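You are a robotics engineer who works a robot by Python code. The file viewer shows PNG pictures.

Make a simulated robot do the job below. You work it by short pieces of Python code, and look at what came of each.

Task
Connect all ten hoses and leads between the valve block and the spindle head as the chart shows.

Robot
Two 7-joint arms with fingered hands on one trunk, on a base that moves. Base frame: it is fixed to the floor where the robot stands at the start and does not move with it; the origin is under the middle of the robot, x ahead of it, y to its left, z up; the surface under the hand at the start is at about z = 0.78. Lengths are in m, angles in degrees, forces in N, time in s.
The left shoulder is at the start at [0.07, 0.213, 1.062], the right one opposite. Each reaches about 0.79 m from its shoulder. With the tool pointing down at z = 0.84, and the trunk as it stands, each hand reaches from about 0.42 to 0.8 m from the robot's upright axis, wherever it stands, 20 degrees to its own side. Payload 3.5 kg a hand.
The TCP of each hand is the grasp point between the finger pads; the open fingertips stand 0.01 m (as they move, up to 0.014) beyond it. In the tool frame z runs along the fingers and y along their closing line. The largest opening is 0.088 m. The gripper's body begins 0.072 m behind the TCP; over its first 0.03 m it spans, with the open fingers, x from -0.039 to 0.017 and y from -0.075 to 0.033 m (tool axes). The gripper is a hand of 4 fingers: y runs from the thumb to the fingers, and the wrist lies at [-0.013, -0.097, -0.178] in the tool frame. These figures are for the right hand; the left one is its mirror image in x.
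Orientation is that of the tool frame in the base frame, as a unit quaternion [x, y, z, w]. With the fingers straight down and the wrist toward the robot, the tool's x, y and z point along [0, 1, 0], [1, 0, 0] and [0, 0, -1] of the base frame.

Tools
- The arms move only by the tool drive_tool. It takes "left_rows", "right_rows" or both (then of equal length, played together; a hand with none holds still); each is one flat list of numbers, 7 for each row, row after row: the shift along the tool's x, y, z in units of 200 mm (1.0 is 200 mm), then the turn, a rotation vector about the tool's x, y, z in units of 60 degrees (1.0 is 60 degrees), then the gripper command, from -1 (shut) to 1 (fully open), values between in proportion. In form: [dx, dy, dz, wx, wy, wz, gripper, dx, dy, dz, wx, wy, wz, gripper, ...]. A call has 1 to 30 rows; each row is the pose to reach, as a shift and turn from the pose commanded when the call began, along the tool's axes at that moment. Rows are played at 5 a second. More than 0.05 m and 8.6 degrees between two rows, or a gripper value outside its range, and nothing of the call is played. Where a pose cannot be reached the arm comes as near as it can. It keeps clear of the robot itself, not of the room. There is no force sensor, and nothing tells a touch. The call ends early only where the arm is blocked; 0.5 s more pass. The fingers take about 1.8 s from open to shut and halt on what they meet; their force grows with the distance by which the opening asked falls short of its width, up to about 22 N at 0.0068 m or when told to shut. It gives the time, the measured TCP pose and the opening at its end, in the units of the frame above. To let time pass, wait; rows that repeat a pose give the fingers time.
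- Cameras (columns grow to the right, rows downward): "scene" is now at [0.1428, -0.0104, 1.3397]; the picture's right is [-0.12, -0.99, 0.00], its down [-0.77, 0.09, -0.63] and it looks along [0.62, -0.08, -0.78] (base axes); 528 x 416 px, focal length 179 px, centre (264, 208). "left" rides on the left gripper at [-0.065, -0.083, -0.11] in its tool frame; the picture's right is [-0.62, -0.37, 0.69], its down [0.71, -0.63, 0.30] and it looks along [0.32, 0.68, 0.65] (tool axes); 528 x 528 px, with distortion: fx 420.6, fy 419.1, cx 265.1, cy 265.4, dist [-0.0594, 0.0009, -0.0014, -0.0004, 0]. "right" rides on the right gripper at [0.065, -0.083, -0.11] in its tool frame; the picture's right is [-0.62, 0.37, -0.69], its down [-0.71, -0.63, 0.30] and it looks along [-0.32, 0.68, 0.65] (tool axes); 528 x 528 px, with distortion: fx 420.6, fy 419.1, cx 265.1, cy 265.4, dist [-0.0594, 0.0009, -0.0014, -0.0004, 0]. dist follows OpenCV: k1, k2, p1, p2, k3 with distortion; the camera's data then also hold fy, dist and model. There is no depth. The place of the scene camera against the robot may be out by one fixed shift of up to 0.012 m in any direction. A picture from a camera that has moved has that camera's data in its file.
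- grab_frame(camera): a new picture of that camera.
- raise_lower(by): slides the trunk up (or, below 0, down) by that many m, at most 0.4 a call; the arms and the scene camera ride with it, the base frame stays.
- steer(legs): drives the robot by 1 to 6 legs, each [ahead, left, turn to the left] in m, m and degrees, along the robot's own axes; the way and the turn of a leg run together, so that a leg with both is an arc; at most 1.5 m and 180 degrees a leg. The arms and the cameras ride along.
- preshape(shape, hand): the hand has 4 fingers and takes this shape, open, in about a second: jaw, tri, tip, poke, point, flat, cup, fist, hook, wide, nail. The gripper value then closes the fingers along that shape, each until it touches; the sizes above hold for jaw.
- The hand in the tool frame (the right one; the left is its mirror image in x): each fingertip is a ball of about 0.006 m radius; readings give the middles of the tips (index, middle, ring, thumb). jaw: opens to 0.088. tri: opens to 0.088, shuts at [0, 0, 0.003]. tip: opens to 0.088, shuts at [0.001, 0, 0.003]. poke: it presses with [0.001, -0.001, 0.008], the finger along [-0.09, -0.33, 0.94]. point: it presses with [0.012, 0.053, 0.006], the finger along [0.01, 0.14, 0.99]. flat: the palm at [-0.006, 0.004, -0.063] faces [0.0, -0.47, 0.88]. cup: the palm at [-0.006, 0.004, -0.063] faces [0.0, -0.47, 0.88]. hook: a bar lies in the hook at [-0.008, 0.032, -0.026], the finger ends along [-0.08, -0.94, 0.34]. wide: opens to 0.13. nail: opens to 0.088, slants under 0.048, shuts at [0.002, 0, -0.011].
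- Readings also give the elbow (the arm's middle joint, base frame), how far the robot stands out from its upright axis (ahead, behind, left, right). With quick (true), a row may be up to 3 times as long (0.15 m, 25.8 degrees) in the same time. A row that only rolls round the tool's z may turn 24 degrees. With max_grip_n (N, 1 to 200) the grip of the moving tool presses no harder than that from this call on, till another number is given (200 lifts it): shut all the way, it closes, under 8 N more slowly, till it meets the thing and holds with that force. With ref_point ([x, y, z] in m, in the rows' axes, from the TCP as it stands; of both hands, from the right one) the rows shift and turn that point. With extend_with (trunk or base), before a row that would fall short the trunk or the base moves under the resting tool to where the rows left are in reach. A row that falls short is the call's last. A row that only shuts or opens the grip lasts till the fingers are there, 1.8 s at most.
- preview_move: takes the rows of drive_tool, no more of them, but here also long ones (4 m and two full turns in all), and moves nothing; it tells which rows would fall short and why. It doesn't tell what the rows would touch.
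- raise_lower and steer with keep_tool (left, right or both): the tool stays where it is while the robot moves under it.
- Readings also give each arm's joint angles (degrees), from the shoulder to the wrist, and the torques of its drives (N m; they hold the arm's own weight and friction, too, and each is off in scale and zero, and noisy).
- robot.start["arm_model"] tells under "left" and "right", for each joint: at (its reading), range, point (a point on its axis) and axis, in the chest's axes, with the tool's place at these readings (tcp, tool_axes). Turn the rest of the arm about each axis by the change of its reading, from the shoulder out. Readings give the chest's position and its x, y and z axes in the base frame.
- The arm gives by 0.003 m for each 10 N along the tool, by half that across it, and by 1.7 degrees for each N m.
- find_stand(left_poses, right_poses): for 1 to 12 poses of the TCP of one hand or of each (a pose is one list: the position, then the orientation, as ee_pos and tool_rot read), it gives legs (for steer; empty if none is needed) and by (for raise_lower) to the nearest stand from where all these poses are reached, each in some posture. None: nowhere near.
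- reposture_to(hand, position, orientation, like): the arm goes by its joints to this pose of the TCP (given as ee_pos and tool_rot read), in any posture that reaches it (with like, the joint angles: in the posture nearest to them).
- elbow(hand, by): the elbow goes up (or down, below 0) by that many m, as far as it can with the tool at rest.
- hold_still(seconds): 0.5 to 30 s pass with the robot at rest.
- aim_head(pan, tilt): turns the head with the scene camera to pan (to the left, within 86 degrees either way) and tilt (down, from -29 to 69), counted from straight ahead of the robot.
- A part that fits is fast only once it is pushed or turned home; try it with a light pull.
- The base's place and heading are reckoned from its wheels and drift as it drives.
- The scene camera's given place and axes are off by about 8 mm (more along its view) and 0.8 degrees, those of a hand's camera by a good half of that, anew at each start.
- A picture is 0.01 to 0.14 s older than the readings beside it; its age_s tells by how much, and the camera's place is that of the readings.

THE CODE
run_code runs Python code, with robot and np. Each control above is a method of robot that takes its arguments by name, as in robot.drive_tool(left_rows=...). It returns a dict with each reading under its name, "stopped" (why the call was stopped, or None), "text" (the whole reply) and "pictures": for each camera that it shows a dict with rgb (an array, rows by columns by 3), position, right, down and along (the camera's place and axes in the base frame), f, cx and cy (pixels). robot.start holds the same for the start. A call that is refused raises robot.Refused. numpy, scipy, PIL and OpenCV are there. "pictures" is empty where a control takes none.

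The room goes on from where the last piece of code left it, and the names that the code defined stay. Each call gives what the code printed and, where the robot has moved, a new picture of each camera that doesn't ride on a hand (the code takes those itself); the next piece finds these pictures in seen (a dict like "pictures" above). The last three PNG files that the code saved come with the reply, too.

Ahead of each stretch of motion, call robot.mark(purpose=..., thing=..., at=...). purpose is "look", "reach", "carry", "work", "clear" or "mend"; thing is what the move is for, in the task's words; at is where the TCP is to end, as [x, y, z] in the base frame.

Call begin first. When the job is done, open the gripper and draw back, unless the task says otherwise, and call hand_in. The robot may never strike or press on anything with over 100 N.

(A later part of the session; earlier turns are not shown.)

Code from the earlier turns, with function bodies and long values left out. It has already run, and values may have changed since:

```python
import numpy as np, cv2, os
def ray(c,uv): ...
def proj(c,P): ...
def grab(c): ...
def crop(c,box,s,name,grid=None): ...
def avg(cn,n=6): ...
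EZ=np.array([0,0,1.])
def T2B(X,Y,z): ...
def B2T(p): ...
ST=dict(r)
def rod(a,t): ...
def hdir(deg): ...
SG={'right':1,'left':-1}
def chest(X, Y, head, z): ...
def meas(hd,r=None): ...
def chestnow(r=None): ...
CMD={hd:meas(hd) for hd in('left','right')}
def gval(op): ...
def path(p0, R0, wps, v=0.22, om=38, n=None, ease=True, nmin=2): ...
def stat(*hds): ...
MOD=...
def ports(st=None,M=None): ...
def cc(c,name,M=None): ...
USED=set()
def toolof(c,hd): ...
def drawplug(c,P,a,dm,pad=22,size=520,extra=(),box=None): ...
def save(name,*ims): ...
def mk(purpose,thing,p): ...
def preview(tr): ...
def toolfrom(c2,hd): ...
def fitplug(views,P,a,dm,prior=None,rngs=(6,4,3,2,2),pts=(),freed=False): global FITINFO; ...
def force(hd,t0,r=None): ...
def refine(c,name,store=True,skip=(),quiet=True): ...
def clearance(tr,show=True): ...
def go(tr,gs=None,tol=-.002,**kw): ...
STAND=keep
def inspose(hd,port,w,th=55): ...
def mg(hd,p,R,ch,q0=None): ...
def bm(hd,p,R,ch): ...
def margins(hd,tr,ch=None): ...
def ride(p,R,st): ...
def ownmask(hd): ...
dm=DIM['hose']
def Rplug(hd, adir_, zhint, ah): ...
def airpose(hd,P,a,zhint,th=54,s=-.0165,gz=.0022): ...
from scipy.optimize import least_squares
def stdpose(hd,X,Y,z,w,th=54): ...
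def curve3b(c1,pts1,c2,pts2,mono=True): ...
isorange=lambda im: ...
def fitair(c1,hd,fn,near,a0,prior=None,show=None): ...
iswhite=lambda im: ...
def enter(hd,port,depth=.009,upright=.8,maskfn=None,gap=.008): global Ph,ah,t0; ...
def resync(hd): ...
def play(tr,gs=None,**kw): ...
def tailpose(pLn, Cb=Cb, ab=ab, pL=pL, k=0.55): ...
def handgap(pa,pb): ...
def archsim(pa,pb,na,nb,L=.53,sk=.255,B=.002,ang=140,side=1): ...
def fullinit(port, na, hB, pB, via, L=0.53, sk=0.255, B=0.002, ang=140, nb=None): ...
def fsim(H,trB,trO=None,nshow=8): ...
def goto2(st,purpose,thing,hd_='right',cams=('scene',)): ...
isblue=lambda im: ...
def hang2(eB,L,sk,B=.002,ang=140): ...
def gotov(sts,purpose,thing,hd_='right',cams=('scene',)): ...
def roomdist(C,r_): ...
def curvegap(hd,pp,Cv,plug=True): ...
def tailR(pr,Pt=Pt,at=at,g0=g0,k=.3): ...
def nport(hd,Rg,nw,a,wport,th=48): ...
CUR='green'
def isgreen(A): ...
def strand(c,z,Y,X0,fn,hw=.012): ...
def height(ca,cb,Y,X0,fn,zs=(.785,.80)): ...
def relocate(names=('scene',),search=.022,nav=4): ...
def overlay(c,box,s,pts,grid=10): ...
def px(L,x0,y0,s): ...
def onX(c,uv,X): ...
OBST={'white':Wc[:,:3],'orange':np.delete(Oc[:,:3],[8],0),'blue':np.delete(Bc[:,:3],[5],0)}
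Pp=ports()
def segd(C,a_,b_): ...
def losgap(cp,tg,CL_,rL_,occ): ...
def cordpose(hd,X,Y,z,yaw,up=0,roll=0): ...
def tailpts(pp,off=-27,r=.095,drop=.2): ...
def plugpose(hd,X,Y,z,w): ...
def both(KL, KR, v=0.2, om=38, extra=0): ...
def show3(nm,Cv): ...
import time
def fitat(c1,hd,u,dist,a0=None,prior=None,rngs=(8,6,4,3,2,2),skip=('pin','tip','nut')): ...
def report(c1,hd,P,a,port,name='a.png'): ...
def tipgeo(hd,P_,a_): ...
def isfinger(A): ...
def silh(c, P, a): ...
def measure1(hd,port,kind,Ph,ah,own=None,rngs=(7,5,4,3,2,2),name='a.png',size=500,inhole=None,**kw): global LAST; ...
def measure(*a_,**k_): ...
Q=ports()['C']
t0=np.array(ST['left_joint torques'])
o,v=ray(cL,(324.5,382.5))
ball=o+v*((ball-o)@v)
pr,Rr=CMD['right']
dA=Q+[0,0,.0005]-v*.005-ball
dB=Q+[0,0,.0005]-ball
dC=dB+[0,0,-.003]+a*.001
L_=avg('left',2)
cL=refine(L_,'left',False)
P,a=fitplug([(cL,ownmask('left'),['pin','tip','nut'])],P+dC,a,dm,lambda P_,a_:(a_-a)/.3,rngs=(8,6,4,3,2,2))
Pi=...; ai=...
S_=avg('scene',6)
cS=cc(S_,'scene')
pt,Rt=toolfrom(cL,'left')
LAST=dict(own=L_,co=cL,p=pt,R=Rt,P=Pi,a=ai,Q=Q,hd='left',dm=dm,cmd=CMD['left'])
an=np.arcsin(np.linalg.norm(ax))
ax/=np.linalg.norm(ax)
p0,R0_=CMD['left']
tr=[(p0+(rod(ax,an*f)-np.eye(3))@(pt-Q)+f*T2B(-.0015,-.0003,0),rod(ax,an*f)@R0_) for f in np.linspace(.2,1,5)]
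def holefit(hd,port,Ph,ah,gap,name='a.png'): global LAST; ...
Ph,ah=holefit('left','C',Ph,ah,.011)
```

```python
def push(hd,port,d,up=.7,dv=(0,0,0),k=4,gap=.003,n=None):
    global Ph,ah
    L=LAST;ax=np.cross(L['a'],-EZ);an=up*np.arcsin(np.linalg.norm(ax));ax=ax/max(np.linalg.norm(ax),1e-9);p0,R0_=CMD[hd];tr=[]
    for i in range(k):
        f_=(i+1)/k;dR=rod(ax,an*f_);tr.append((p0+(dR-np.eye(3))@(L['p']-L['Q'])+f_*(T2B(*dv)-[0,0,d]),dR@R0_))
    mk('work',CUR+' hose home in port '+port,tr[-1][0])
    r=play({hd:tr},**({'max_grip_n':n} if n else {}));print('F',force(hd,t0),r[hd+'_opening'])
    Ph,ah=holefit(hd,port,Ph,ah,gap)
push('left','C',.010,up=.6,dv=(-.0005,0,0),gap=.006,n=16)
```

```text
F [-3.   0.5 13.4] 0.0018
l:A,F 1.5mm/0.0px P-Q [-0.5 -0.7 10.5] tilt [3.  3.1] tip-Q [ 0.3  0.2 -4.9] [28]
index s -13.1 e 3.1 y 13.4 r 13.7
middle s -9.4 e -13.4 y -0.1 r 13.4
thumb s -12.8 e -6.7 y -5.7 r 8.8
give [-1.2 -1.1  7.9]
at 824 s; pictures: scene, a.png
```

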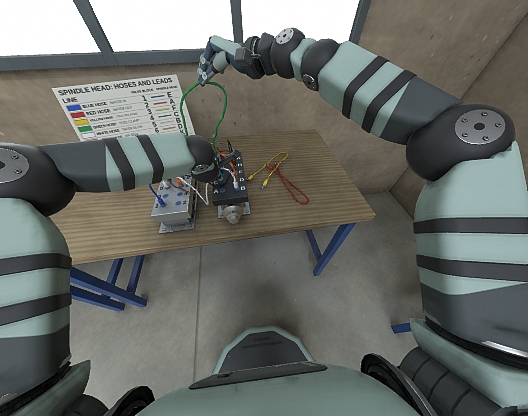

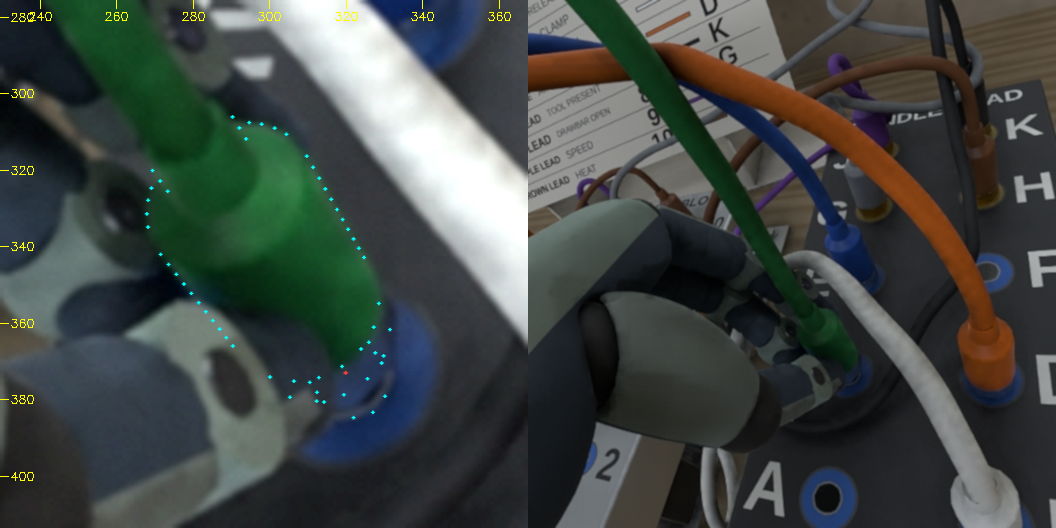

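```python
pt,Rt=LAST['p'],LAST['R'];p0,R0_=CMD['left'];pr,Rr=CMD['right']
pu=p0+(pt-p0)*.85;off=np.zeros(3)
pg,Rg=airpose('left',Q+[0,0,.0105],-EZ,hdir(-54),th=48,s=-.017,gz=.003)
dcam=toolfrom(LAST['co'],'left')[0]-meas('left')[0];print((B2T(dcam)*1e3).round(1));pg=pg-dcam*.7
trL=[(p0+(pt-p0)*.5,R0_),(pu,R0_),(pu,R0_),(pu,R0_)]+path(pu,R0_,[(pg,Rg)],n=5)
trR=path(pr,Rr,[(pr+T2B(-.004,0,-.010),Rr)],n=3)
mk('mend','green hose plug in port C',pg);go({'left':trL,'right':trR},{'left':[-1,-1,gval(.03)]});stat('left')
L_=avg('left',2);cL=refine(L_,'left',False)
P,a=fitplug([(cL,ownmask('left'),['pin','tip','nut'])],Q+[0,0,.0105],-EZ,dm,lambda P_,a_:np.r_[(P_+a_*(Q[2]-P_[2])/a_[2]-Q)[:2]/.0004,(P_[2]-Q[2]-.0105)/.004,(a_+EZ)/.2],rngs=(12,8,6,4,3,2,2));report(cL,'left',P,a,'C');save('b.png',L_['rgb'])
```

```text
[-0.3  0.  -0.5]
rows 9 near: {'l-spindle': (8, 0), 'l-plugs': (13, 8)}
left T [0.5232 0.1313 0.9256] err mm [-1.   0.8  0.2] deg 0.33 open 0.0289 q [117.2, 29.4, 57.2, 102.1, 41.1, 33.0, 32.1] elb [0.22 0.39 1.17]
l:A 0.6mm/0.0px P-Q [-1.1 -0.2 10.5] tilt [5.6 1. ] tip-Q [ 0.4  0.1 -4.9] [37]
index s -20.4 e 8.3 y 22.8 r 24.3
middle s -11.4 e -3.6 y 20.9 r 21.2
thumb s -20.5 e 0.3 y -20.3 r 20.3
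at 826 s; pictures: scene, a.png, b.png
```

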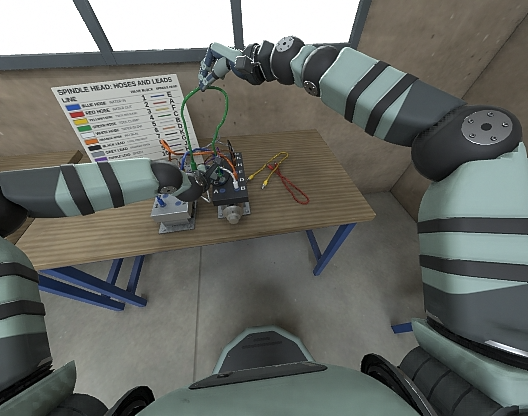

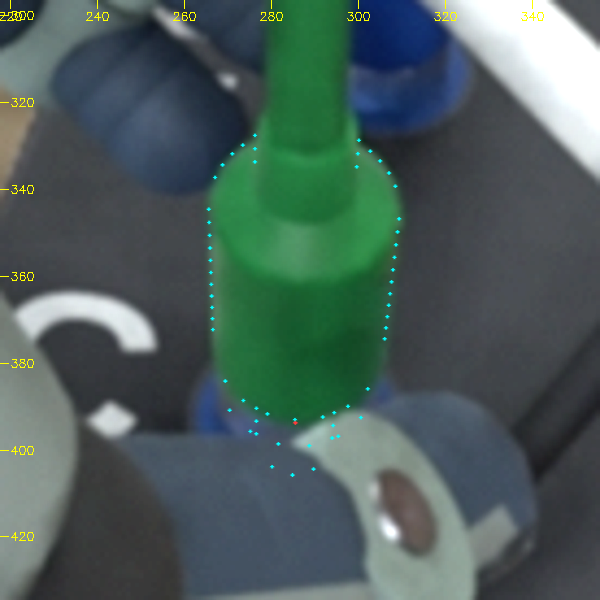

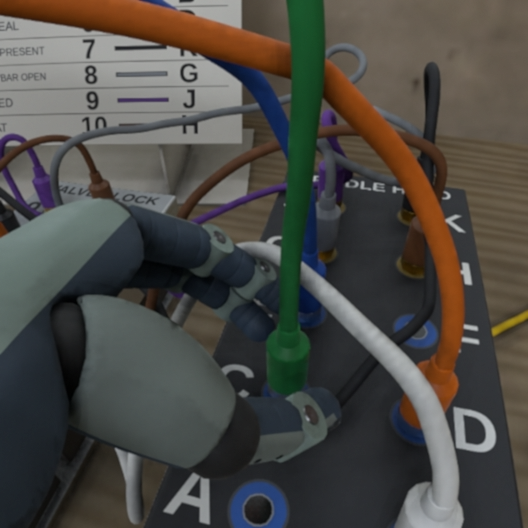

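```python
p0,R0_=CMD['left'];mk('work','green hose home in port C',p0)
play({'left':[(p0,R0_)]*3},{'left':[gval(.021),gval(.014),-1]},max_grip_n=7)
play({'left':[(p0,R0_)]*2},{'left':[-1]},max_grip_n=17);print(ST['left_opening']);t0=np.array(ST['left_joint torques'])
pt,Rt=toolfrom(cL,'left');Ph,ah=holefit('left','C',Rt.T@(P-pt),Rt.T@(a-EZ)/np.linalg.norm(a-EZ),.0105)
```

```text
0.0064
l:A 0.4mm/0.0px P-Q [-1.3 -0.1 10.4] tilt [7.  0.3] tip-Q [ 0.6 -0.  -5. ] [19]
index s -20.7 e 6.8 y 12.6 r 14.3
middle s -12.0 e -2.6 y 12.3 r 12.5
thumb s -18.9 e 1.8 y -8.3 r 8.5
give [-0.9  0.4  0.5]
at 830 s; pictures: scene, a.png
```

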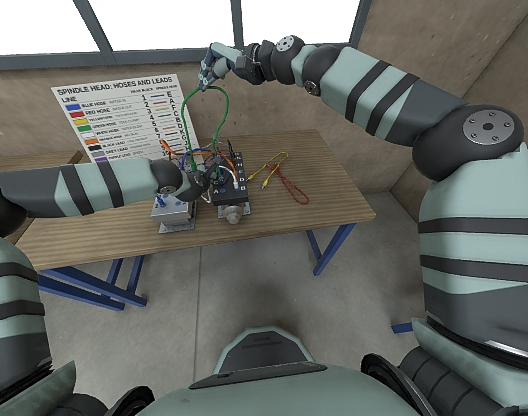

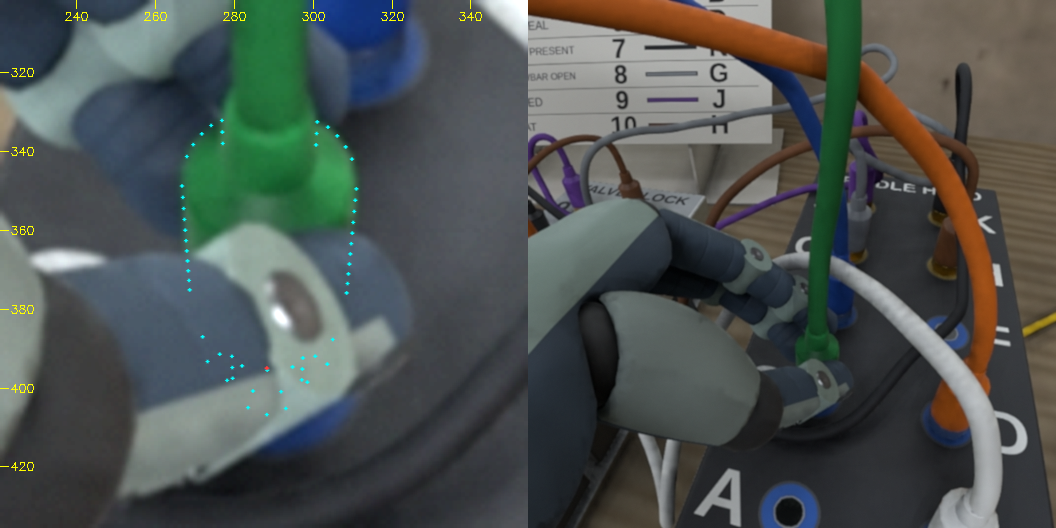

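```python
def holefit(hd,port,Ph,ah,gap,name='a.png',own=None,sgf=.0005):
    global LAST
    own=own or avg(hd,2);co=refine(own,hd,False);p,R=toolfrom(co,hd);Q=ports()[port];P0=p+R@Ph;a0=R@ah
    def fing(P,a):
        s_,e_,y_=tipgeo(hd,R.T@(P-p),R.T@a);r_=np.hypot(e_,y_);return np.r_[(r_[1]-r_[0]-.0003)/.001,((r_[0]+r_[1])/2-r_[2]-.0008)/sgf]
    P,a=fitplug([(co,ownmask(hd),['pin','tip','nut'])],P0,a0,dm,lambda P,a:np.r_[(P+a*(Q[2]-P[2])/a[2]-Q)[:2]/.0004,(P[2]-Q[2]-gap)/.005,(a+EZ)/.1,fing(P,a)],rngs=(8,6,4,3,2,2))
    LAST=dict(own=own,co=co,p=p,R=R,P=P,a=a,Q=Q,hd=hd,dm=dm,cmd=CMD[hd]);report(co,hd,P,a,port,None);print('give',(B2T(p-CMD[hd][0])*1e3).round(1))
    save(name,drawplug(co,P,a,dm,30,528,extra=[Q]),own['rgb']);return R.T@(P-p),R.T@a
Ph,ah=holefit('left','C',Ph,ah,.009,own=LAST['own']);print(ST['left_fingertips'])
```

```text
l:A 0.4mm/0.0px P-Q [-0.3  0.   6.8] tilt [ 2.5 -0.7] tip-Q [ 0.3 -0.1 -8.7] [21]
index s -25.5 e 5.7 y 10.3 r 11.8
middle s -16.4 e -3.4 y 10.6 r 11.1
thumb s -22.0 e 0.9 y -10.4 r 10.5
give [-0.9  0.4  0.5]
[[-0.0068, 0.0093, 0.004], [0.006, 0.0099, 0.0038], [0.0216, -0.0033, -0.0547], [-0.0005, -0.0113, 0.0034]]
at 830 s; pictures: a.png
```

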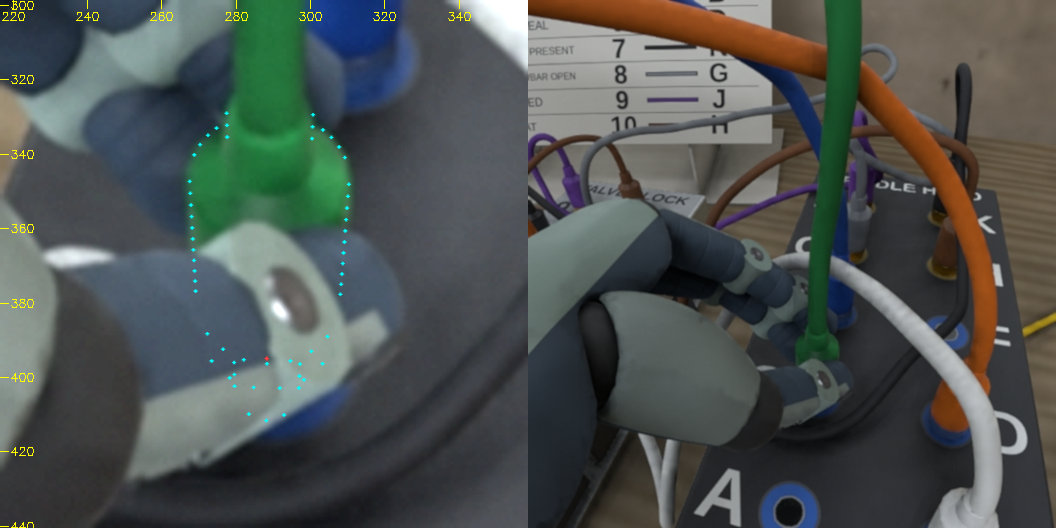

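```python
pr,Rr=CMD['right']
push('left','C',.0175,up=.5,k=6,gap=.001)
```

```text
F [-1.5  2.7 16.3] 0.0069
l:A 0.8mm/0.0px P-Q [-0.1 -0.1  2.1] tilt [0.4 0.4] tip-Q [  0.    0.  -13.4] [21]
index s -23.1 e 5.4 y 10.6 r 11.9
middle s -14.3 e -3.3 y 9.9 r 10.5
thumb s -20.0 e 1.8 y -10.3 r 10.4
give [-0.3  0.4 10.5]
at 831 s; pictures: scene, a.png
```

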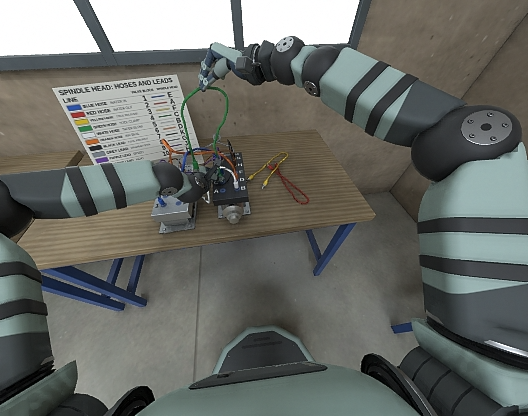

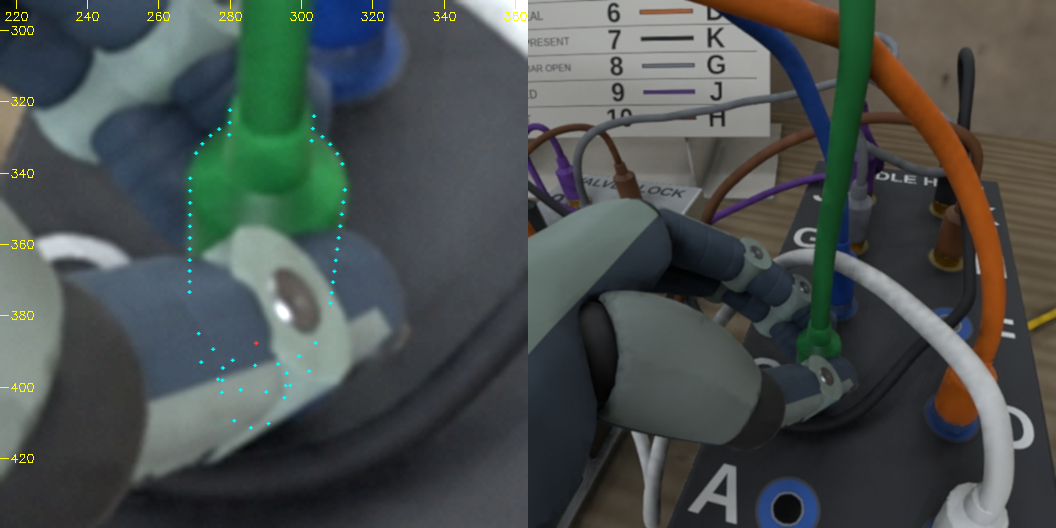

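```python
push('left','C',.0025,up=0,k=2,gap=.001)
p1,R1_=CMD['left'];p2=(p1+LAST['p'])/2;p2[2]=LAST['p'][2]+.0015+.005;mk('work','green hose in port C, light pull',p2)
r=play({'left':path(p1,R1_,[(p2,R1_)],n=3)});print('pull F',force('left',t0),ST['left_opening'])
Ph,ah=holefit('left','C',Ph,ah,.001,name='c.png')
```

```text
F [-1.4  1.7 18.2] 0.0071
l:A 1.2mm/0.0px P-Q [-0.  -0.3  2.1] tilt [ 0.3 -0.2] tip-Q [  0.1  -0.3 -13.4] [21]
index s -23.1 e 5.2 y 10.4 r 11.6
middle s -14.4 e -3.7 y 9.9 r 10.5
thumb s -21.2 e 1.7 y -10.1 r 10.3
give [-0.5  0.6 13. ]
pull F [ 0.7  0.1 -8.7] 0.0063
l:A 0.3mm/0.0px P-Q [-0.1 -0.2  2.2] tilt [ 2.1 -1. ] tip-Q [  0.4  -0.4 -13.3] [20]
index s -24.8 e 5.8 y 10.5 r 12.0
middle s -16.6 e -3.5 y 9.8 r 10.4
thumb s -22.5 e 1.1 y -10.3 r 10.3
give [-0.7  0.4 -4.1]
at 833 s; pictures: scene, a.png, c.png
```

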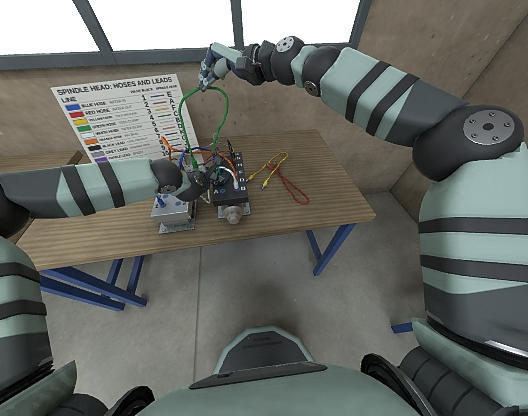

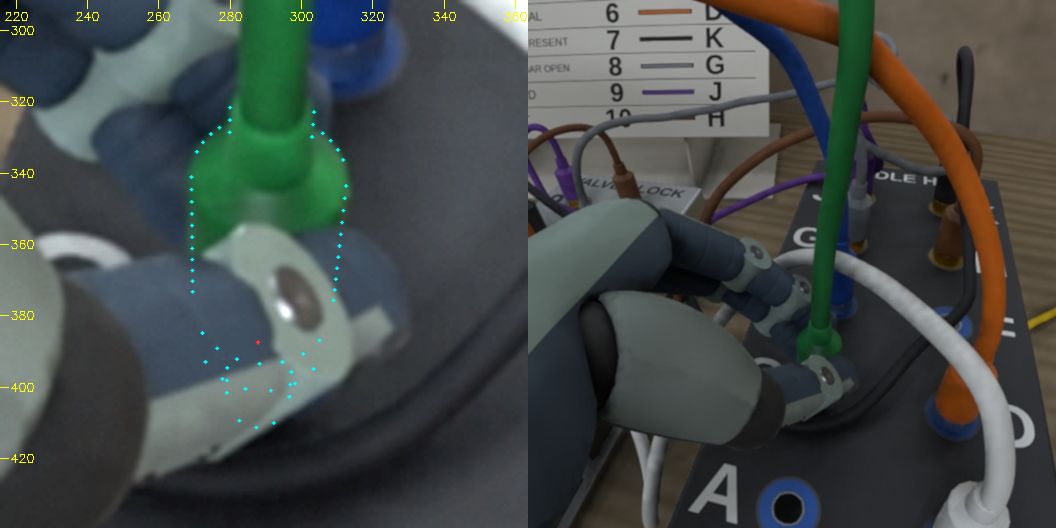

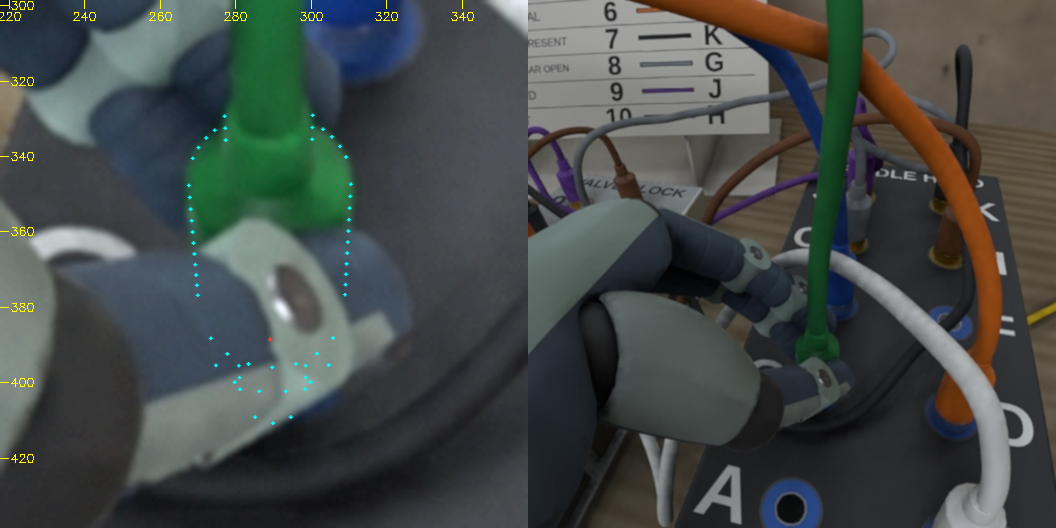

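```python
USED.add('C')
chA=chestnow()
print('left cord pinch, stand A')
for X,Y,z in ((.37,.13,1.08),(.40,.13,1.1),(.40,.2,1.1),(.37,.05,1.08),(.42,.1,1.14)):
    print((X,Y,z),{th:[bm('left',*stdpose('left',X,Y,z,w,th),chA) for w in (-60,-80,-100,-120)] for th in (70,85)})
for st in ((-.12,.27,0),(-.16,.27,0),(-.16,.3,5)):
    chB=chest(*st,1.06);print(st,'R4',[bm('right',*inspose('right','4',w,52),chB) for w in (30,40,50)])
    for X,Y,z in ((.35,.33,1.0),(.37,.3,1.04),(.35,.27,1.0)):
        print('  R take',(X,Y,z),[bm('right',*stdpose('right',X,Y,z,w,52),chB) for w in (40,55,70,85)],'L',[bm('left',*stdpose('left',X,Y,z+.095,w,80),chB) for w in (-60,-80,-100)])
```

```text
left cord pinch, stand A
(0.37, 0.13, 1.08) {70: [3, 11, 25, 42], 85: [-99, 10, 24, 43]}
(0.4, 0.13, 1.1) {70: [11, 19, 33, 51], 85: [7, 16, 32, 51]}
(0.4, 0.2, 1.1) {70: [10, 21, 37, 49], 85: [7, 19, 36, 55]}
(0.37, 0.05, 1.08) {70: [9, 14, 25, 41], 85: [6, 11, 25, 43]}
(0.42, 0.1, 1.14) {70: [20, 27, 41, 49], 85: [15, 23, 38, 57]}
(-0.12, 0.27, 0) R4 [14, 24, 35]
  R take (0.35, 0.33, 1.0) [9, 19, 18, 20] L [-99, 10, 24]
  R take (0.37, 0.3, 1.04) [14, 21, 21, 24] L [10, 17, 30]
  R take (0.35, 0.27, 1.0) [14, 11, 11, 15] L [5, 11, 24]
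(-0.16, 0.27, 0) R4 [18, 27, 33]
  R take (0.35, 0.33, 1.0) [11, 22, 26, 29] L [10, 19, 34]
  R take (0.37, 0.3, 1.04) [17, 25, 29, 33] L [18, 26, 40]
  R take (0.35, 0.27, 1.0) [16, 20, 20, 25] L [14, 20, 33]
(-0.16, 0.3, 5) R4 [22, 33, 44]
  R take (0.35, 0.33, 1.0) [15, 19, 18, 22] L [15, 24, 38]
  R take (0.37, 0.3, 1.04) [17, 21, 22, 27] L [25, 31, 45]
  R take (0.35, 0.27, 1.0) [15, 12, 13, 19] L [21, 26, 39]
at 833 s; pictures: none, as the robot has not moved
```

```python
p1,R1_=CMD['left'];p1=p1-[0,0,.0035];wv=hdir(-54)
KL=[(p1,R1_),(p1-wv*.03+[0,0,.018],R1_),stdpose('left',.43,.175,.965,-62,52),stdpose('left',.36,.225,1.02,-88,66),stdpose('left',.362,.195,1.10,-105,80)]
pr,Rr=CMD['right']
KR=[(pr,Rr),cordpose('right',.50,.10,1.21,141,28,-42),cordpose('right',.46,.07,1.205,144,22,-42),cordpose('right',.42,.05,1.19,148,8,-42),cordpose('right',.41,.055,1.178,150,-10,-42)]
trL,trR=both(KL,KR,v=[.012,.09,.16,.2,.2])
clearance({'left':trL,'right':trR});print(margins('left',trL),margins('right',trR),preview({'left':trL,'right':trR}))
print('sep',[round(np.linalg.norm(Pp['C']+[0,0,.045]-r_[0])*1e3) for r_ in trR])
print('tail',[curvegap('left',l,tailpts(r_),plug=False) for l,r_ in zip(trL,trR)])
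for k,Cv in OBST.items():print(k,[curvegap('left',l,Cv,plug=False) for l in trL])
```

```text
rows 15 near: {'l-spindle': (12, 1), 'l-plugs': (4, 0)}
[42, 42, 41, 39, 34, 26, 18, 14, 13, 14, 17, 21, 26, 29, 31] [39, 40, 40, 44, 46, 45, 45, 45, 45, 45, 45, 45, 44, 43, 43] True
sep [258, 258, 260, 269, 273, 276, 278, 280, 282, 283, 282, 280, 278, 275, 274]
tail [45, 46, 43, 33, 34, 44, 51, 57, 61, 73, 81, 81, 73, 62, 57]
white [-14, -15, -11, 8, 8, -3, 0, 16, 39, 63, 78, 87, 99, 111, 114]
orange [-17, -15, -18, -32, -34, -10, -5, -11, -6, -7, 4, 9, 23, 42, 48]
blue [7, 8, 8, 4, -3, 16, 12, 14, 18, 26, 26, 22, 18, 25, 26]
at 833 s; pictures: scene
```

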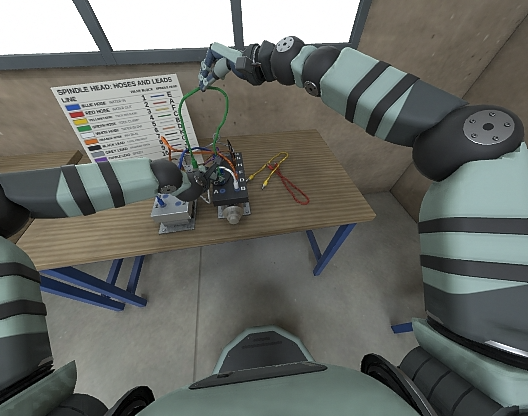

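```python
KL[3]=stdpose('left',.352,.22,1.01,-90,66);KL[2]=stdpose('left',.42,.17,.962,-62,52)
trL,trR=both(KL,KR,v=[.012,.09,.16,.2,.2])
mk('clear','green plug in port C',KL[-1][0]);go({'left':trL[:1]+trL,'right':trR[:1]+trR},{'left':[gval(.028)]});stat()
time.sleep(1)
L_=avg('left',2);R_=avg('right',2);S_=avg('scene',3);save('a.png',L_['rgb'],R_['rgb'],crop(S_,(140,70,280,240),3.1,None,grid=20))
```

```text
rows 17 near: {'l-spindle': (12, 2), 'l-plugs': (4, 0)}
left T [0.3602 0.1969 1.1   ] err mm [-1.8  1.9  0. ] deg 0.05 open 0.0288 q [129.0, 75.4, 57.5, 113.5, 4.5, -30.3, 1.5] elb [0.06 0.55 1.11]
right T [0.4115 0.0558 1.1781] err mm [1.5 0.8 0.1] deg 0.11 open 0.0 q [141.0, 37.6, 58.2, 101.8, 0.4, -11.9, -63.2] elb [ 0.1  -0.32  1.25]
at 842 s; pictures: scene, a.png
```

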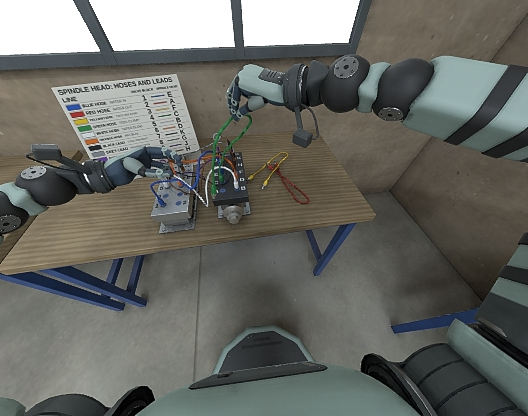

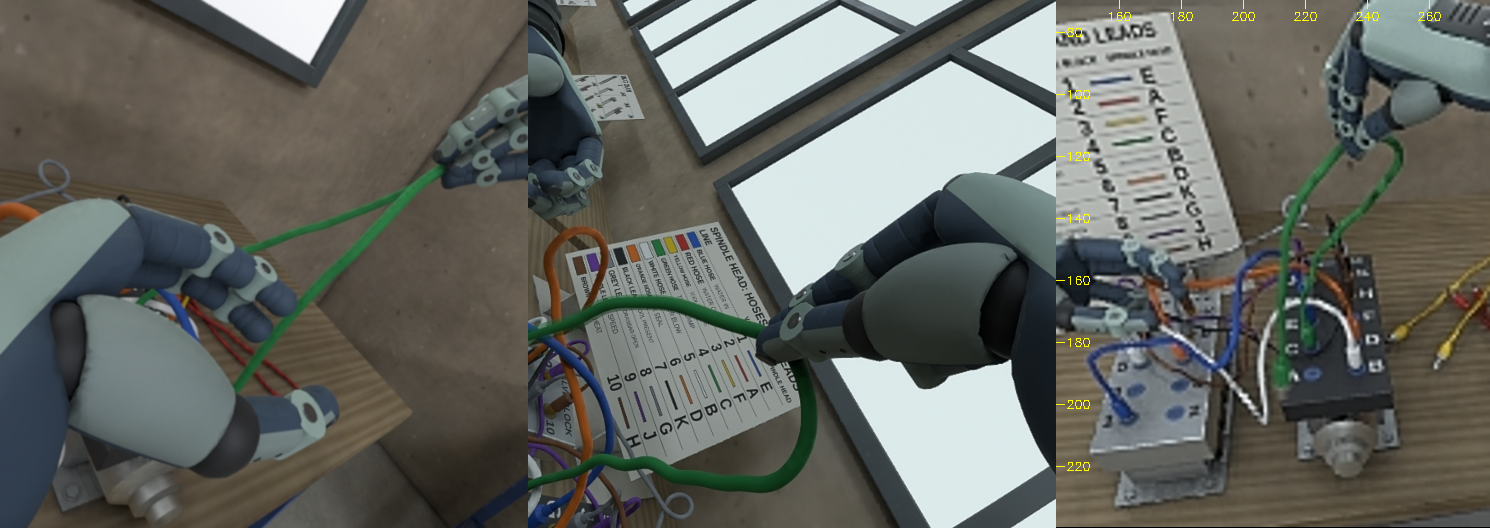

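```python
cL=cc(L_,'left');cR=cc(R_,'right');cS=cc(S_,'scene')
def ctr(c,uv,fn,r=14):
    # centre of a cord across its width, near a picked point
    m=fn(c['rgb']);yy,xx=np.nonzero(m);d=np.hypot(xx-uv[0],yy-uv[1]);k=d<r;X=np.c_[xx[k],yy[k]].astype(float);mu=X.mean(0);w,V=np.linalg.eigh(np.cov(X.T));n=V[:,0]
    return np.array(uv)+n*((mu-uv)@n)
pl=[ctr(cL,u,isgreen) for u in [(385,222),(360,245),(320,285),(285,322),(262,355),(246,378)]];print(np.round(pl,1))
A=crop(S_,(200,105,250,205),9,None,grid=10);save('a.png',A,crop(R_,(0,270,260,380),3,None,grid=20))
T1=curve3b(cL,pl[:4],cR,[ctr(cR,u,isgreen) for u in [(215,322),(190,312),(160,303),(120,301),(85,305),(55,317),(30,327),(6,335)]]);show3('L-R',T1)
T2=curve3b(cL,pl,cS,[(231,116),(222,127),(215.3,141),(213.2,160),(212.5,175),(212,188)]);show3('L-S',T2)
```

```text
[[383.6 220.6]
 [360.2 245.2]
 [319.5 284.5]
 [285.4 322.4]
 [260.2 353.8]
 [244.2 376.7]]
L-R
[[0.406 0.097 1.133 0.   ]
 [0.404 0.107 1.117 0.   ]
 [0.405 0.116 1.088 0.   ]
 [0.407 0.126 1.064 0.005]]
L-S
[[0.407 0.095 1.132 0.   ]
 [0.405 0.104 1.116 0.   ]
 [0.406 0.113 1.086 0.   ]
 [0.406 0.121 1.058 0.   ]
 [0.404 0.127 1.034 0.   ]
 [0.401 0.131 1.017 0.   ]]
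at 842 s; pictures: a.png
```

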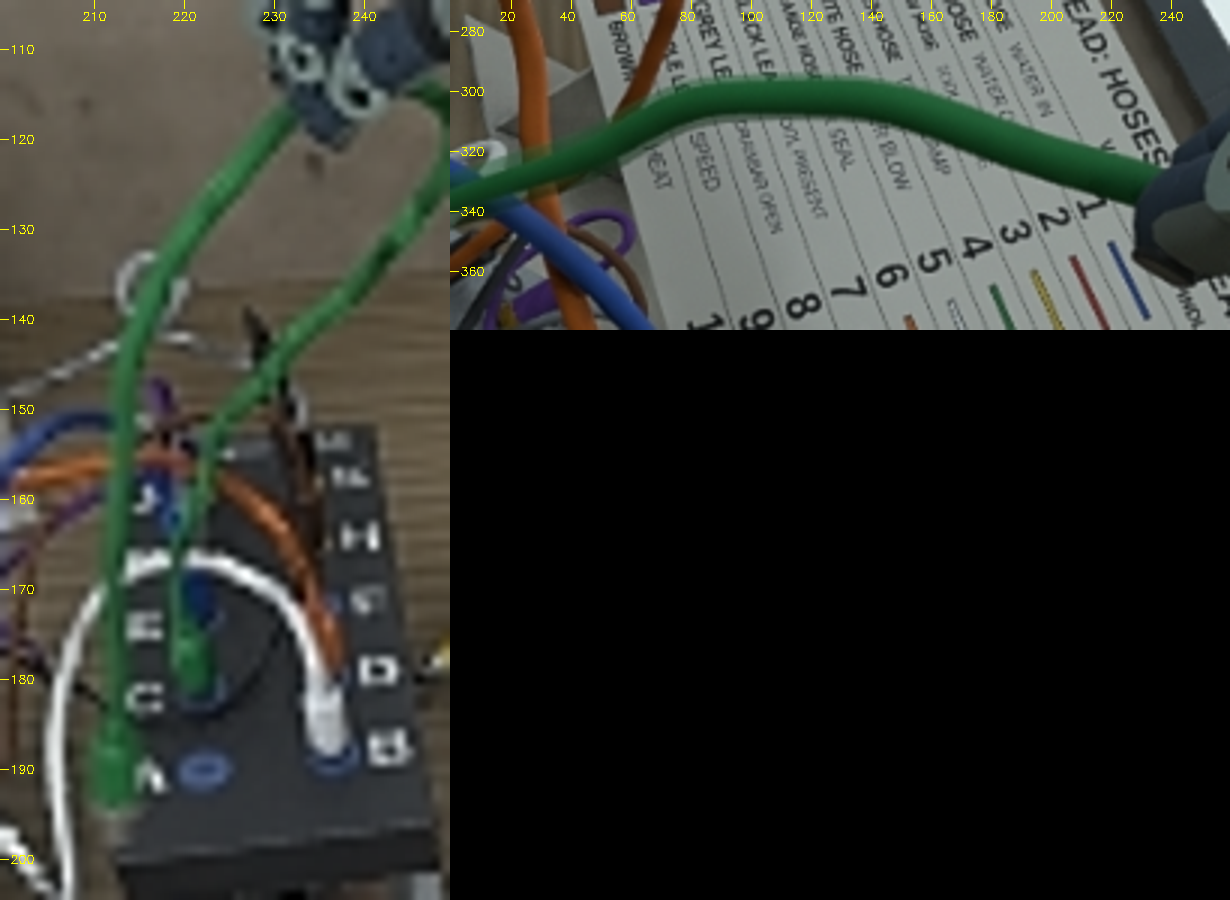

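```python
print(B2T(onX(cS,(212,186),.40)).round(3))
Cc=T2B(.4058,.1205,1.066);dc=T2B(0.0,-.25,.97);dc/=np.linalg.norm(dc)
def cordgrip(hd,C,d,w,th=85,depth=.001):
    t=np.radians(th);a_h=np.array([-np.sin(t)*SG[hd],0,np.cos(t)]);R=Rplug(hd,-d,hdir(w),a_h);return C-R@np.array([0,0,depth]),R
pp=cordgrip('left',Cc,dc,-102,th=78);print(B2T(pp[1][:,2]).round(2),handgap(pp,CMD['right']),mg('left',*pp,chestnow()))
tr=path(*CMD['left'],[(pp[0]-pp[1][:,2]*.035,pp[1]),pp],v=.09)
mk('reach','green hose',pp[0]);go({'left':tr},{'left':[gval(.03)]*(len(tr)-1)+[gval(.024)]});stat('left')
L_=avg('left',2);R_=avg('right',2);cL=cc(L_,'left');cR=cc(R_,'right');pt,Rt=toolof(L_,'left')
pts=[pt+Rt@np.array([x,0,.001+x*np.cos(np.radians(78))]) for x in (-.03,-.015,0,.015)]
save('a.png',overlay(cL,(180,220,400,440),2.4,pts,20),overlay(cR,(0,240,220,460),2.4,pts,20))
```

```text
[0.4   0.137 0.996]
[-0.21 -0.87 -0.44] 0.10468416470991679 37
rows 8 near: {}
left T [0.4054 0.1217 1.066 ] err mm [-0.7  0.3 -0.4] deg 0.14 open 0.0262 q [128.5, 56.0, 58.8, 108.3, 13.1, -18.7, 0.4] elb [0.13 0.5  1.17]
at 844 s; pictures: scene, a.png
```

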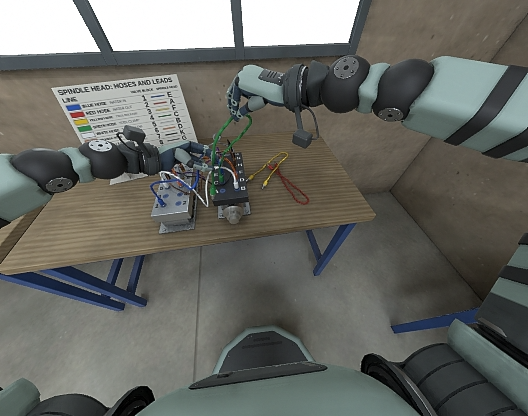

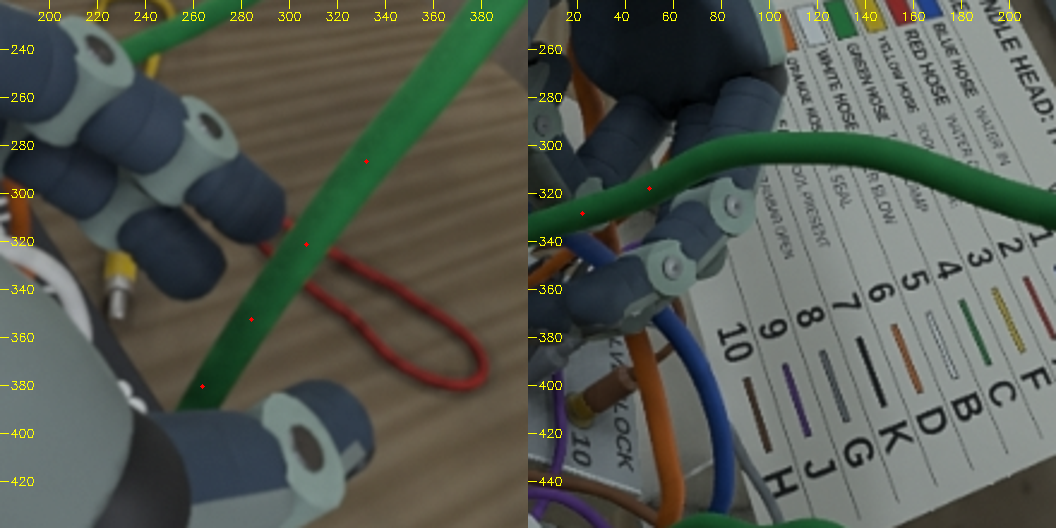

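```python
pp=CMD['left'];play({'left':[pp]*2},{'left':[gval(.012),-1]},max_grip_n=12);print(ST['left_opening'],ST['left_fingertips'])
L_=grab('left');S_=avg('scene',3);save('a.png',L_['rgb'],crop(S_,(140,70,280,240),3.1,None,grid=20))
for st in ((-.14,.26,0),(-.15,.25,2),(-.16,.27,0),(-.14,.24,3),(-.16,.22,5)):
    chB=chest(*st,1.06);a_=ride(*CMD['left'],st);b_=ride(*CMD['right'],st)
    print(st,B2T(a_[0]).round(3),B2T(b_[0]).round(3),round(np.linalg.norm(b_[0]-Pp['C']-[0,0,.045]),3),'R4',[bm('right',*inspose('right','4',w,52),chB) for w in (30,40,50)])
```

```text
0.0 [[-0.0093, 0.0021, 0.0027], [0.0064, 0.003, 0.0049], [0.0208, -0.0064, -0.0463], [0.0004, -0.0121, 0.0027]]
(-0.14, 0.26, 0) [0.377 0.34  1.068] [0.384 0.274 1.18 ] 0.314 R4 [14, 26, 33]
(-0.15, 0.25, 2) [0.364 0.348 1.068] [0.373 0.283 1.18 ] 0.323 R4 [15, 26, 33]
(-0.16, 0.27, 0) [0.357 0.35  1.068] [0.364 0.284 1.18 ] 0.328 R4 [18, 27, 33]
(-0.14, 0.24, 3) [0.372 0.347 1.068] [0.382 0.282 1.18 ] 0.318 R4 [13, 24, 33]
(-0.16, 0.22, 5) [0.348 0.345 1.068] [0.36 0.28 1.18] 0.327 R4 [15, 25, 32]
at 847 s; pictures: scene, a.png
```

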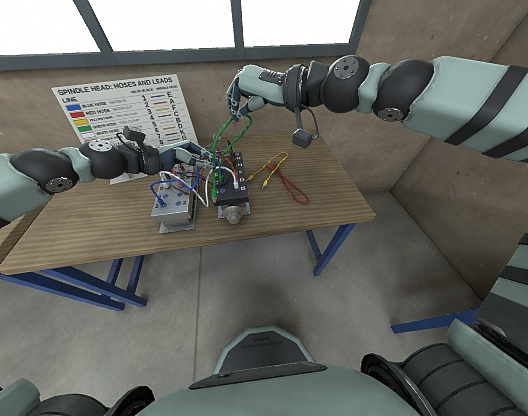

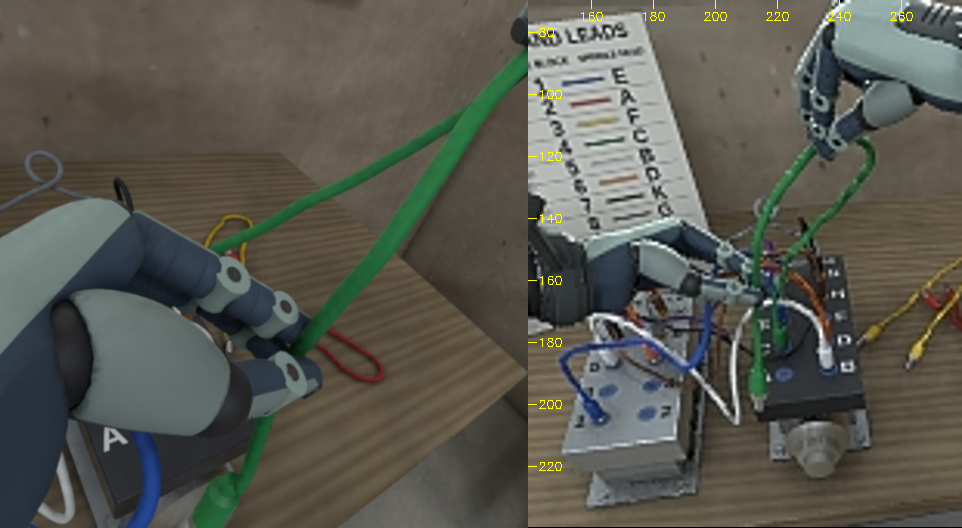

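```python
pr,Rr=CMD['right'];p2=pr+T2B(.01,-.008,-.025);mk('carry','green hose',p2)
go({'right':path(pr,Rr,[(p2,Rr)],n=3)})
r=goto2((-.14,.265,0),'carry','green hose',hd_='left',cams=());stat()
S_=avg('scene',4);L_=grab('left');R_=grab('right');save('a.png',L_['rgb'],R_['rgb'],crop(S_,(190,70,340,240),3.1,None,grid=20))
```

```text
rows 3 near: {}
ride 2.1 s None
resync left [ 0.7 -0.9 -0.4] 0.09
resync right [ 0.8 -0.  -0.7] 0.14
left T [0.3789 0.3431 1.0665] err mm [-0.7  0.9  0.4] deg 0.09 open 0.0 q [128.5, 56.0, 58.8, 108.2, 13.1, -18.8, 0.4] elb [0.08 0.71 1.17]
right T [0.3969 0.2688 1.1538] err mm [-0.8  0.   0.7] deg 0.14 open 0.0 q [138.4, 38.7, 56.3, 102.6, -2.0, -10.8, -66.3] elb [ 0.1  -0.12  1.24]
at 850 s; pictures: scene, a.png
```

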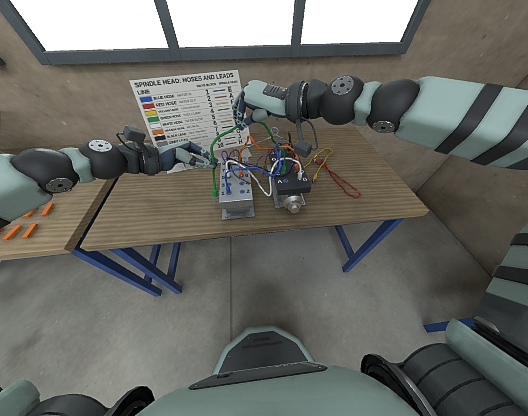

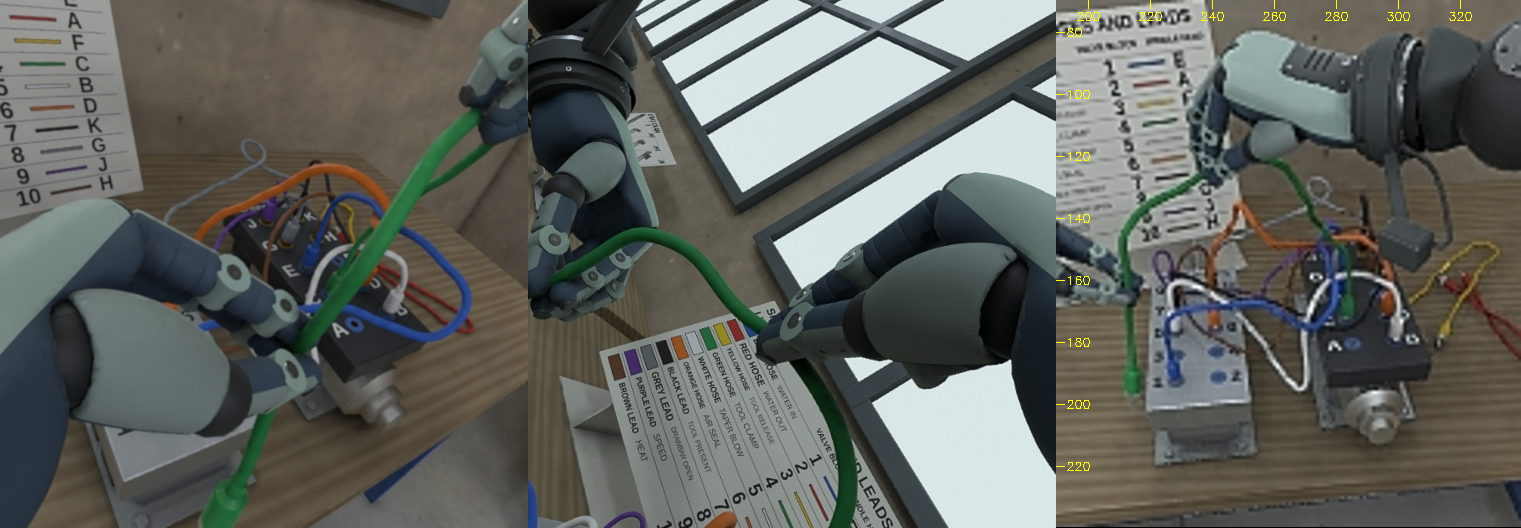

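```python
relocate(('scene','left'),search=.015)
S_=avg('scene',8);cS=cc(S_,'scene');L_=avg('left',3);cL=cc(L_,'left')
save('a.png',overlay(cS,(205,115,325,215),8,ports().values()))
save('b.png',overlay(cL,(170,130,500,430),3,ports().values(),20))
```

```text
stand [-0.142  0.265  0.     1.063] offset [-7.1 11.2  0.1  0.1  0.1 26.8] [['3'], ['A']] res 3.5
at 850 s; pictures: a.png, b.png
```

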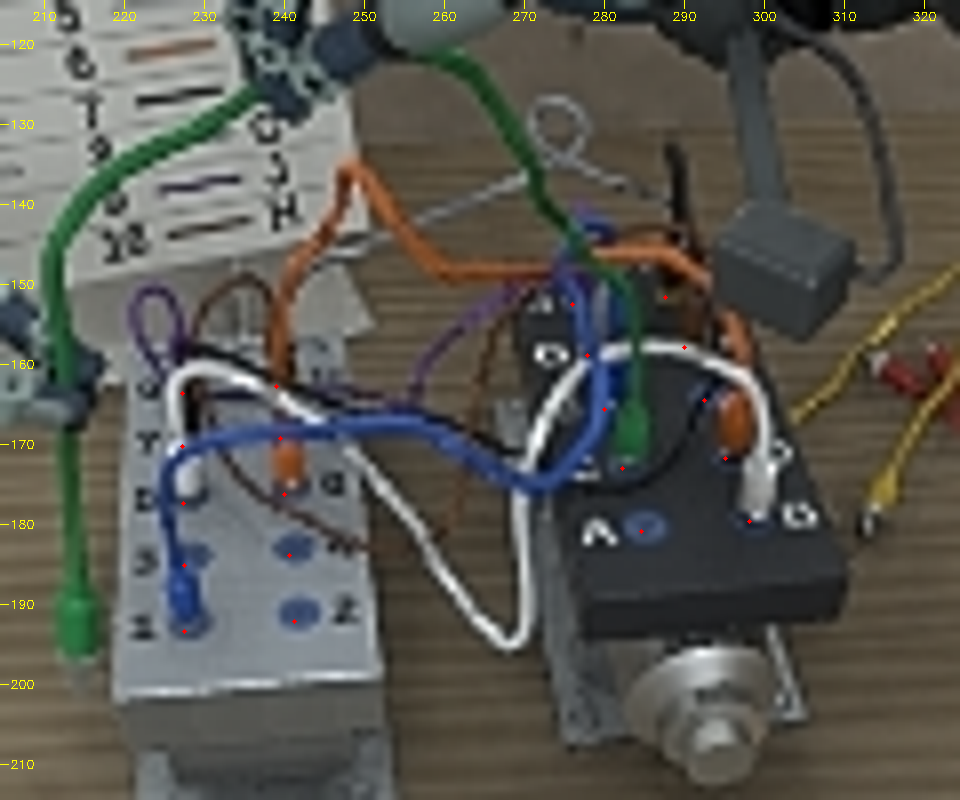

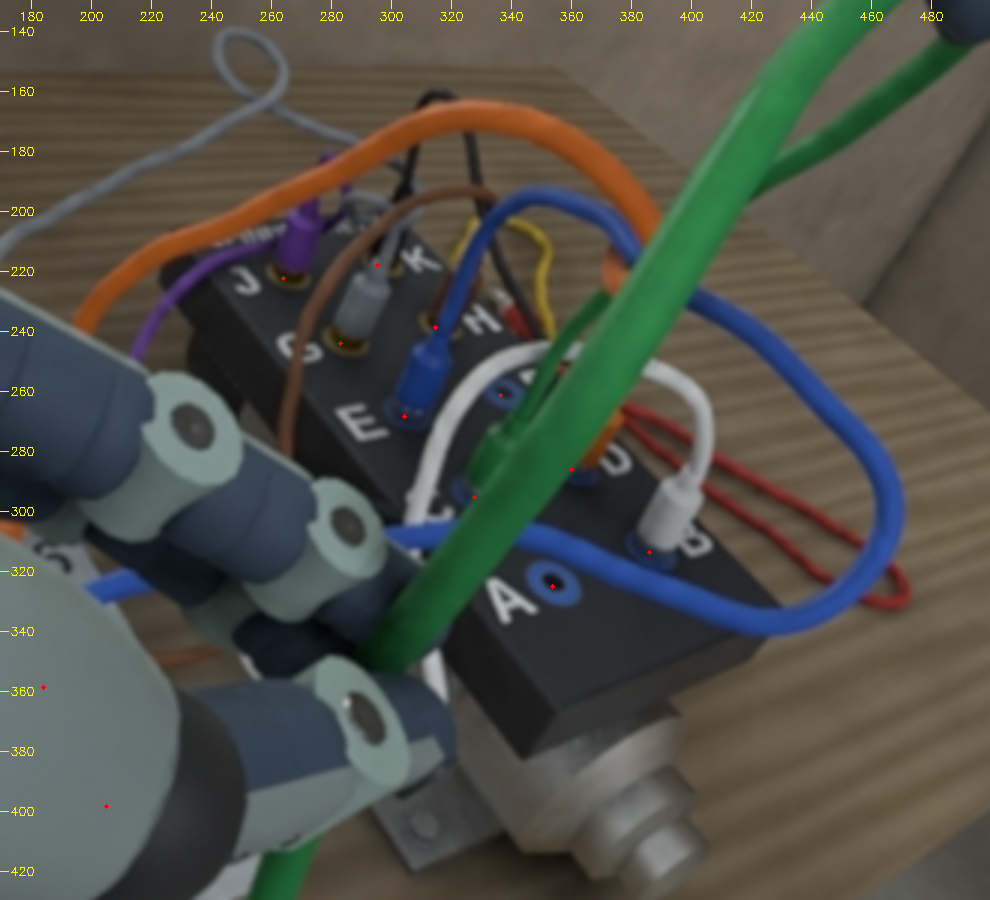

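```python
def manual(obs):
    o00=MOD['so'][STAND].copy()
    def res(x):
        MOD['so'][STAND]=o00+[x[0],x[1],0,0,0,x[2]];P=ports()
        return np.concatenate([(proj(c,P[k])-np.array(uv))/sg for c,ob,sg in obs for k,uv in ob.items()]+[x/[.015,.015,.01]])
    s=least_squares(res,np.zeros(3),x_scale=.001);res(s.x);print((MOD['so'][STAND]*1e3).round(1),s.fun.round(1))
manual([(cS,{'2':(241.8,190.9),'4':(241.3,182.9),'A':(284.9,180.3)},.6),(cL,{'A':(353.8,323.8),'F':(337.2,260.5)},1.)])
Pp=ports()
B3=curve3b(cL,px([(440,335),(490,225),(540,197),(620,235),(700,295),(800,370),(880,480),(870,570),(770,622),(650,590),(530,535),(400,537),(110,585)],170,130,3),cS,px([(615,370),(600,250),(590,222),(572,255),(580,330),(597,400),(580,455),(540,487),(480,460),(420,425),(300,430),(185,445),(167,490),(180,570)],205,115,8));show3('blue',B3)
O3=curve3b(cL,px([(85,325),(160,250),(300,185),(400,130),(480,115),(580,150),(650,220)],170,130,3),cS,px([(290,440),(280,340),(295,260),(350,165),(400,230),(440,268),(560,268),(650,247),(720,290),(738,390)],205,115,8));show3('orange',O3)
```

```text
[-5.4  7.9  0.1  0.1  0.1 17.9] [-0.1  0.9 -0.2  0.6  0.3  0.4 -0.1 -0.5 -0.1 -0.3  0.1 -0.2 -0.9]
blue
[[0.569 0.129 0.934 0.   ]
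 [0.559 0.14  0.989 0.   ]
 [0.538 0.149 1.014 0.   ]
 [0.497 0.162 1.03  0.   ]
 [0.465 0.168 1.036 0.   ]
 [0.431 0.171 1.04  0.   ]
 [0.402 0.169 1.032 0.   ]
 [0.389 0.177 1.019 0.   ]
 [0.396 0.189 0.999 0.001]
 [0.424 0.187 0.977 0.   ]
 [0.433 0.234 1.002 0.   ]
 [0.451 0.252 0.988 0.   ]
 [0.469 0.312 0.972 0.   ]]
orange
[[0.558 0.279 0.969 0.   ]
 [0.542 0.271 1.004 0.   ]
 [0.513 0.259 1.041 0.   ]
 [0.499 0.25  1.063 0.   ]
 [0.482 0.246 1.076 0.   ]
 [0.459 0.242 1.083 0.   ]
 [0.444 0.233 1.076 0.   ]]
at 850 s; pictures: none, as the robot has not moved
```

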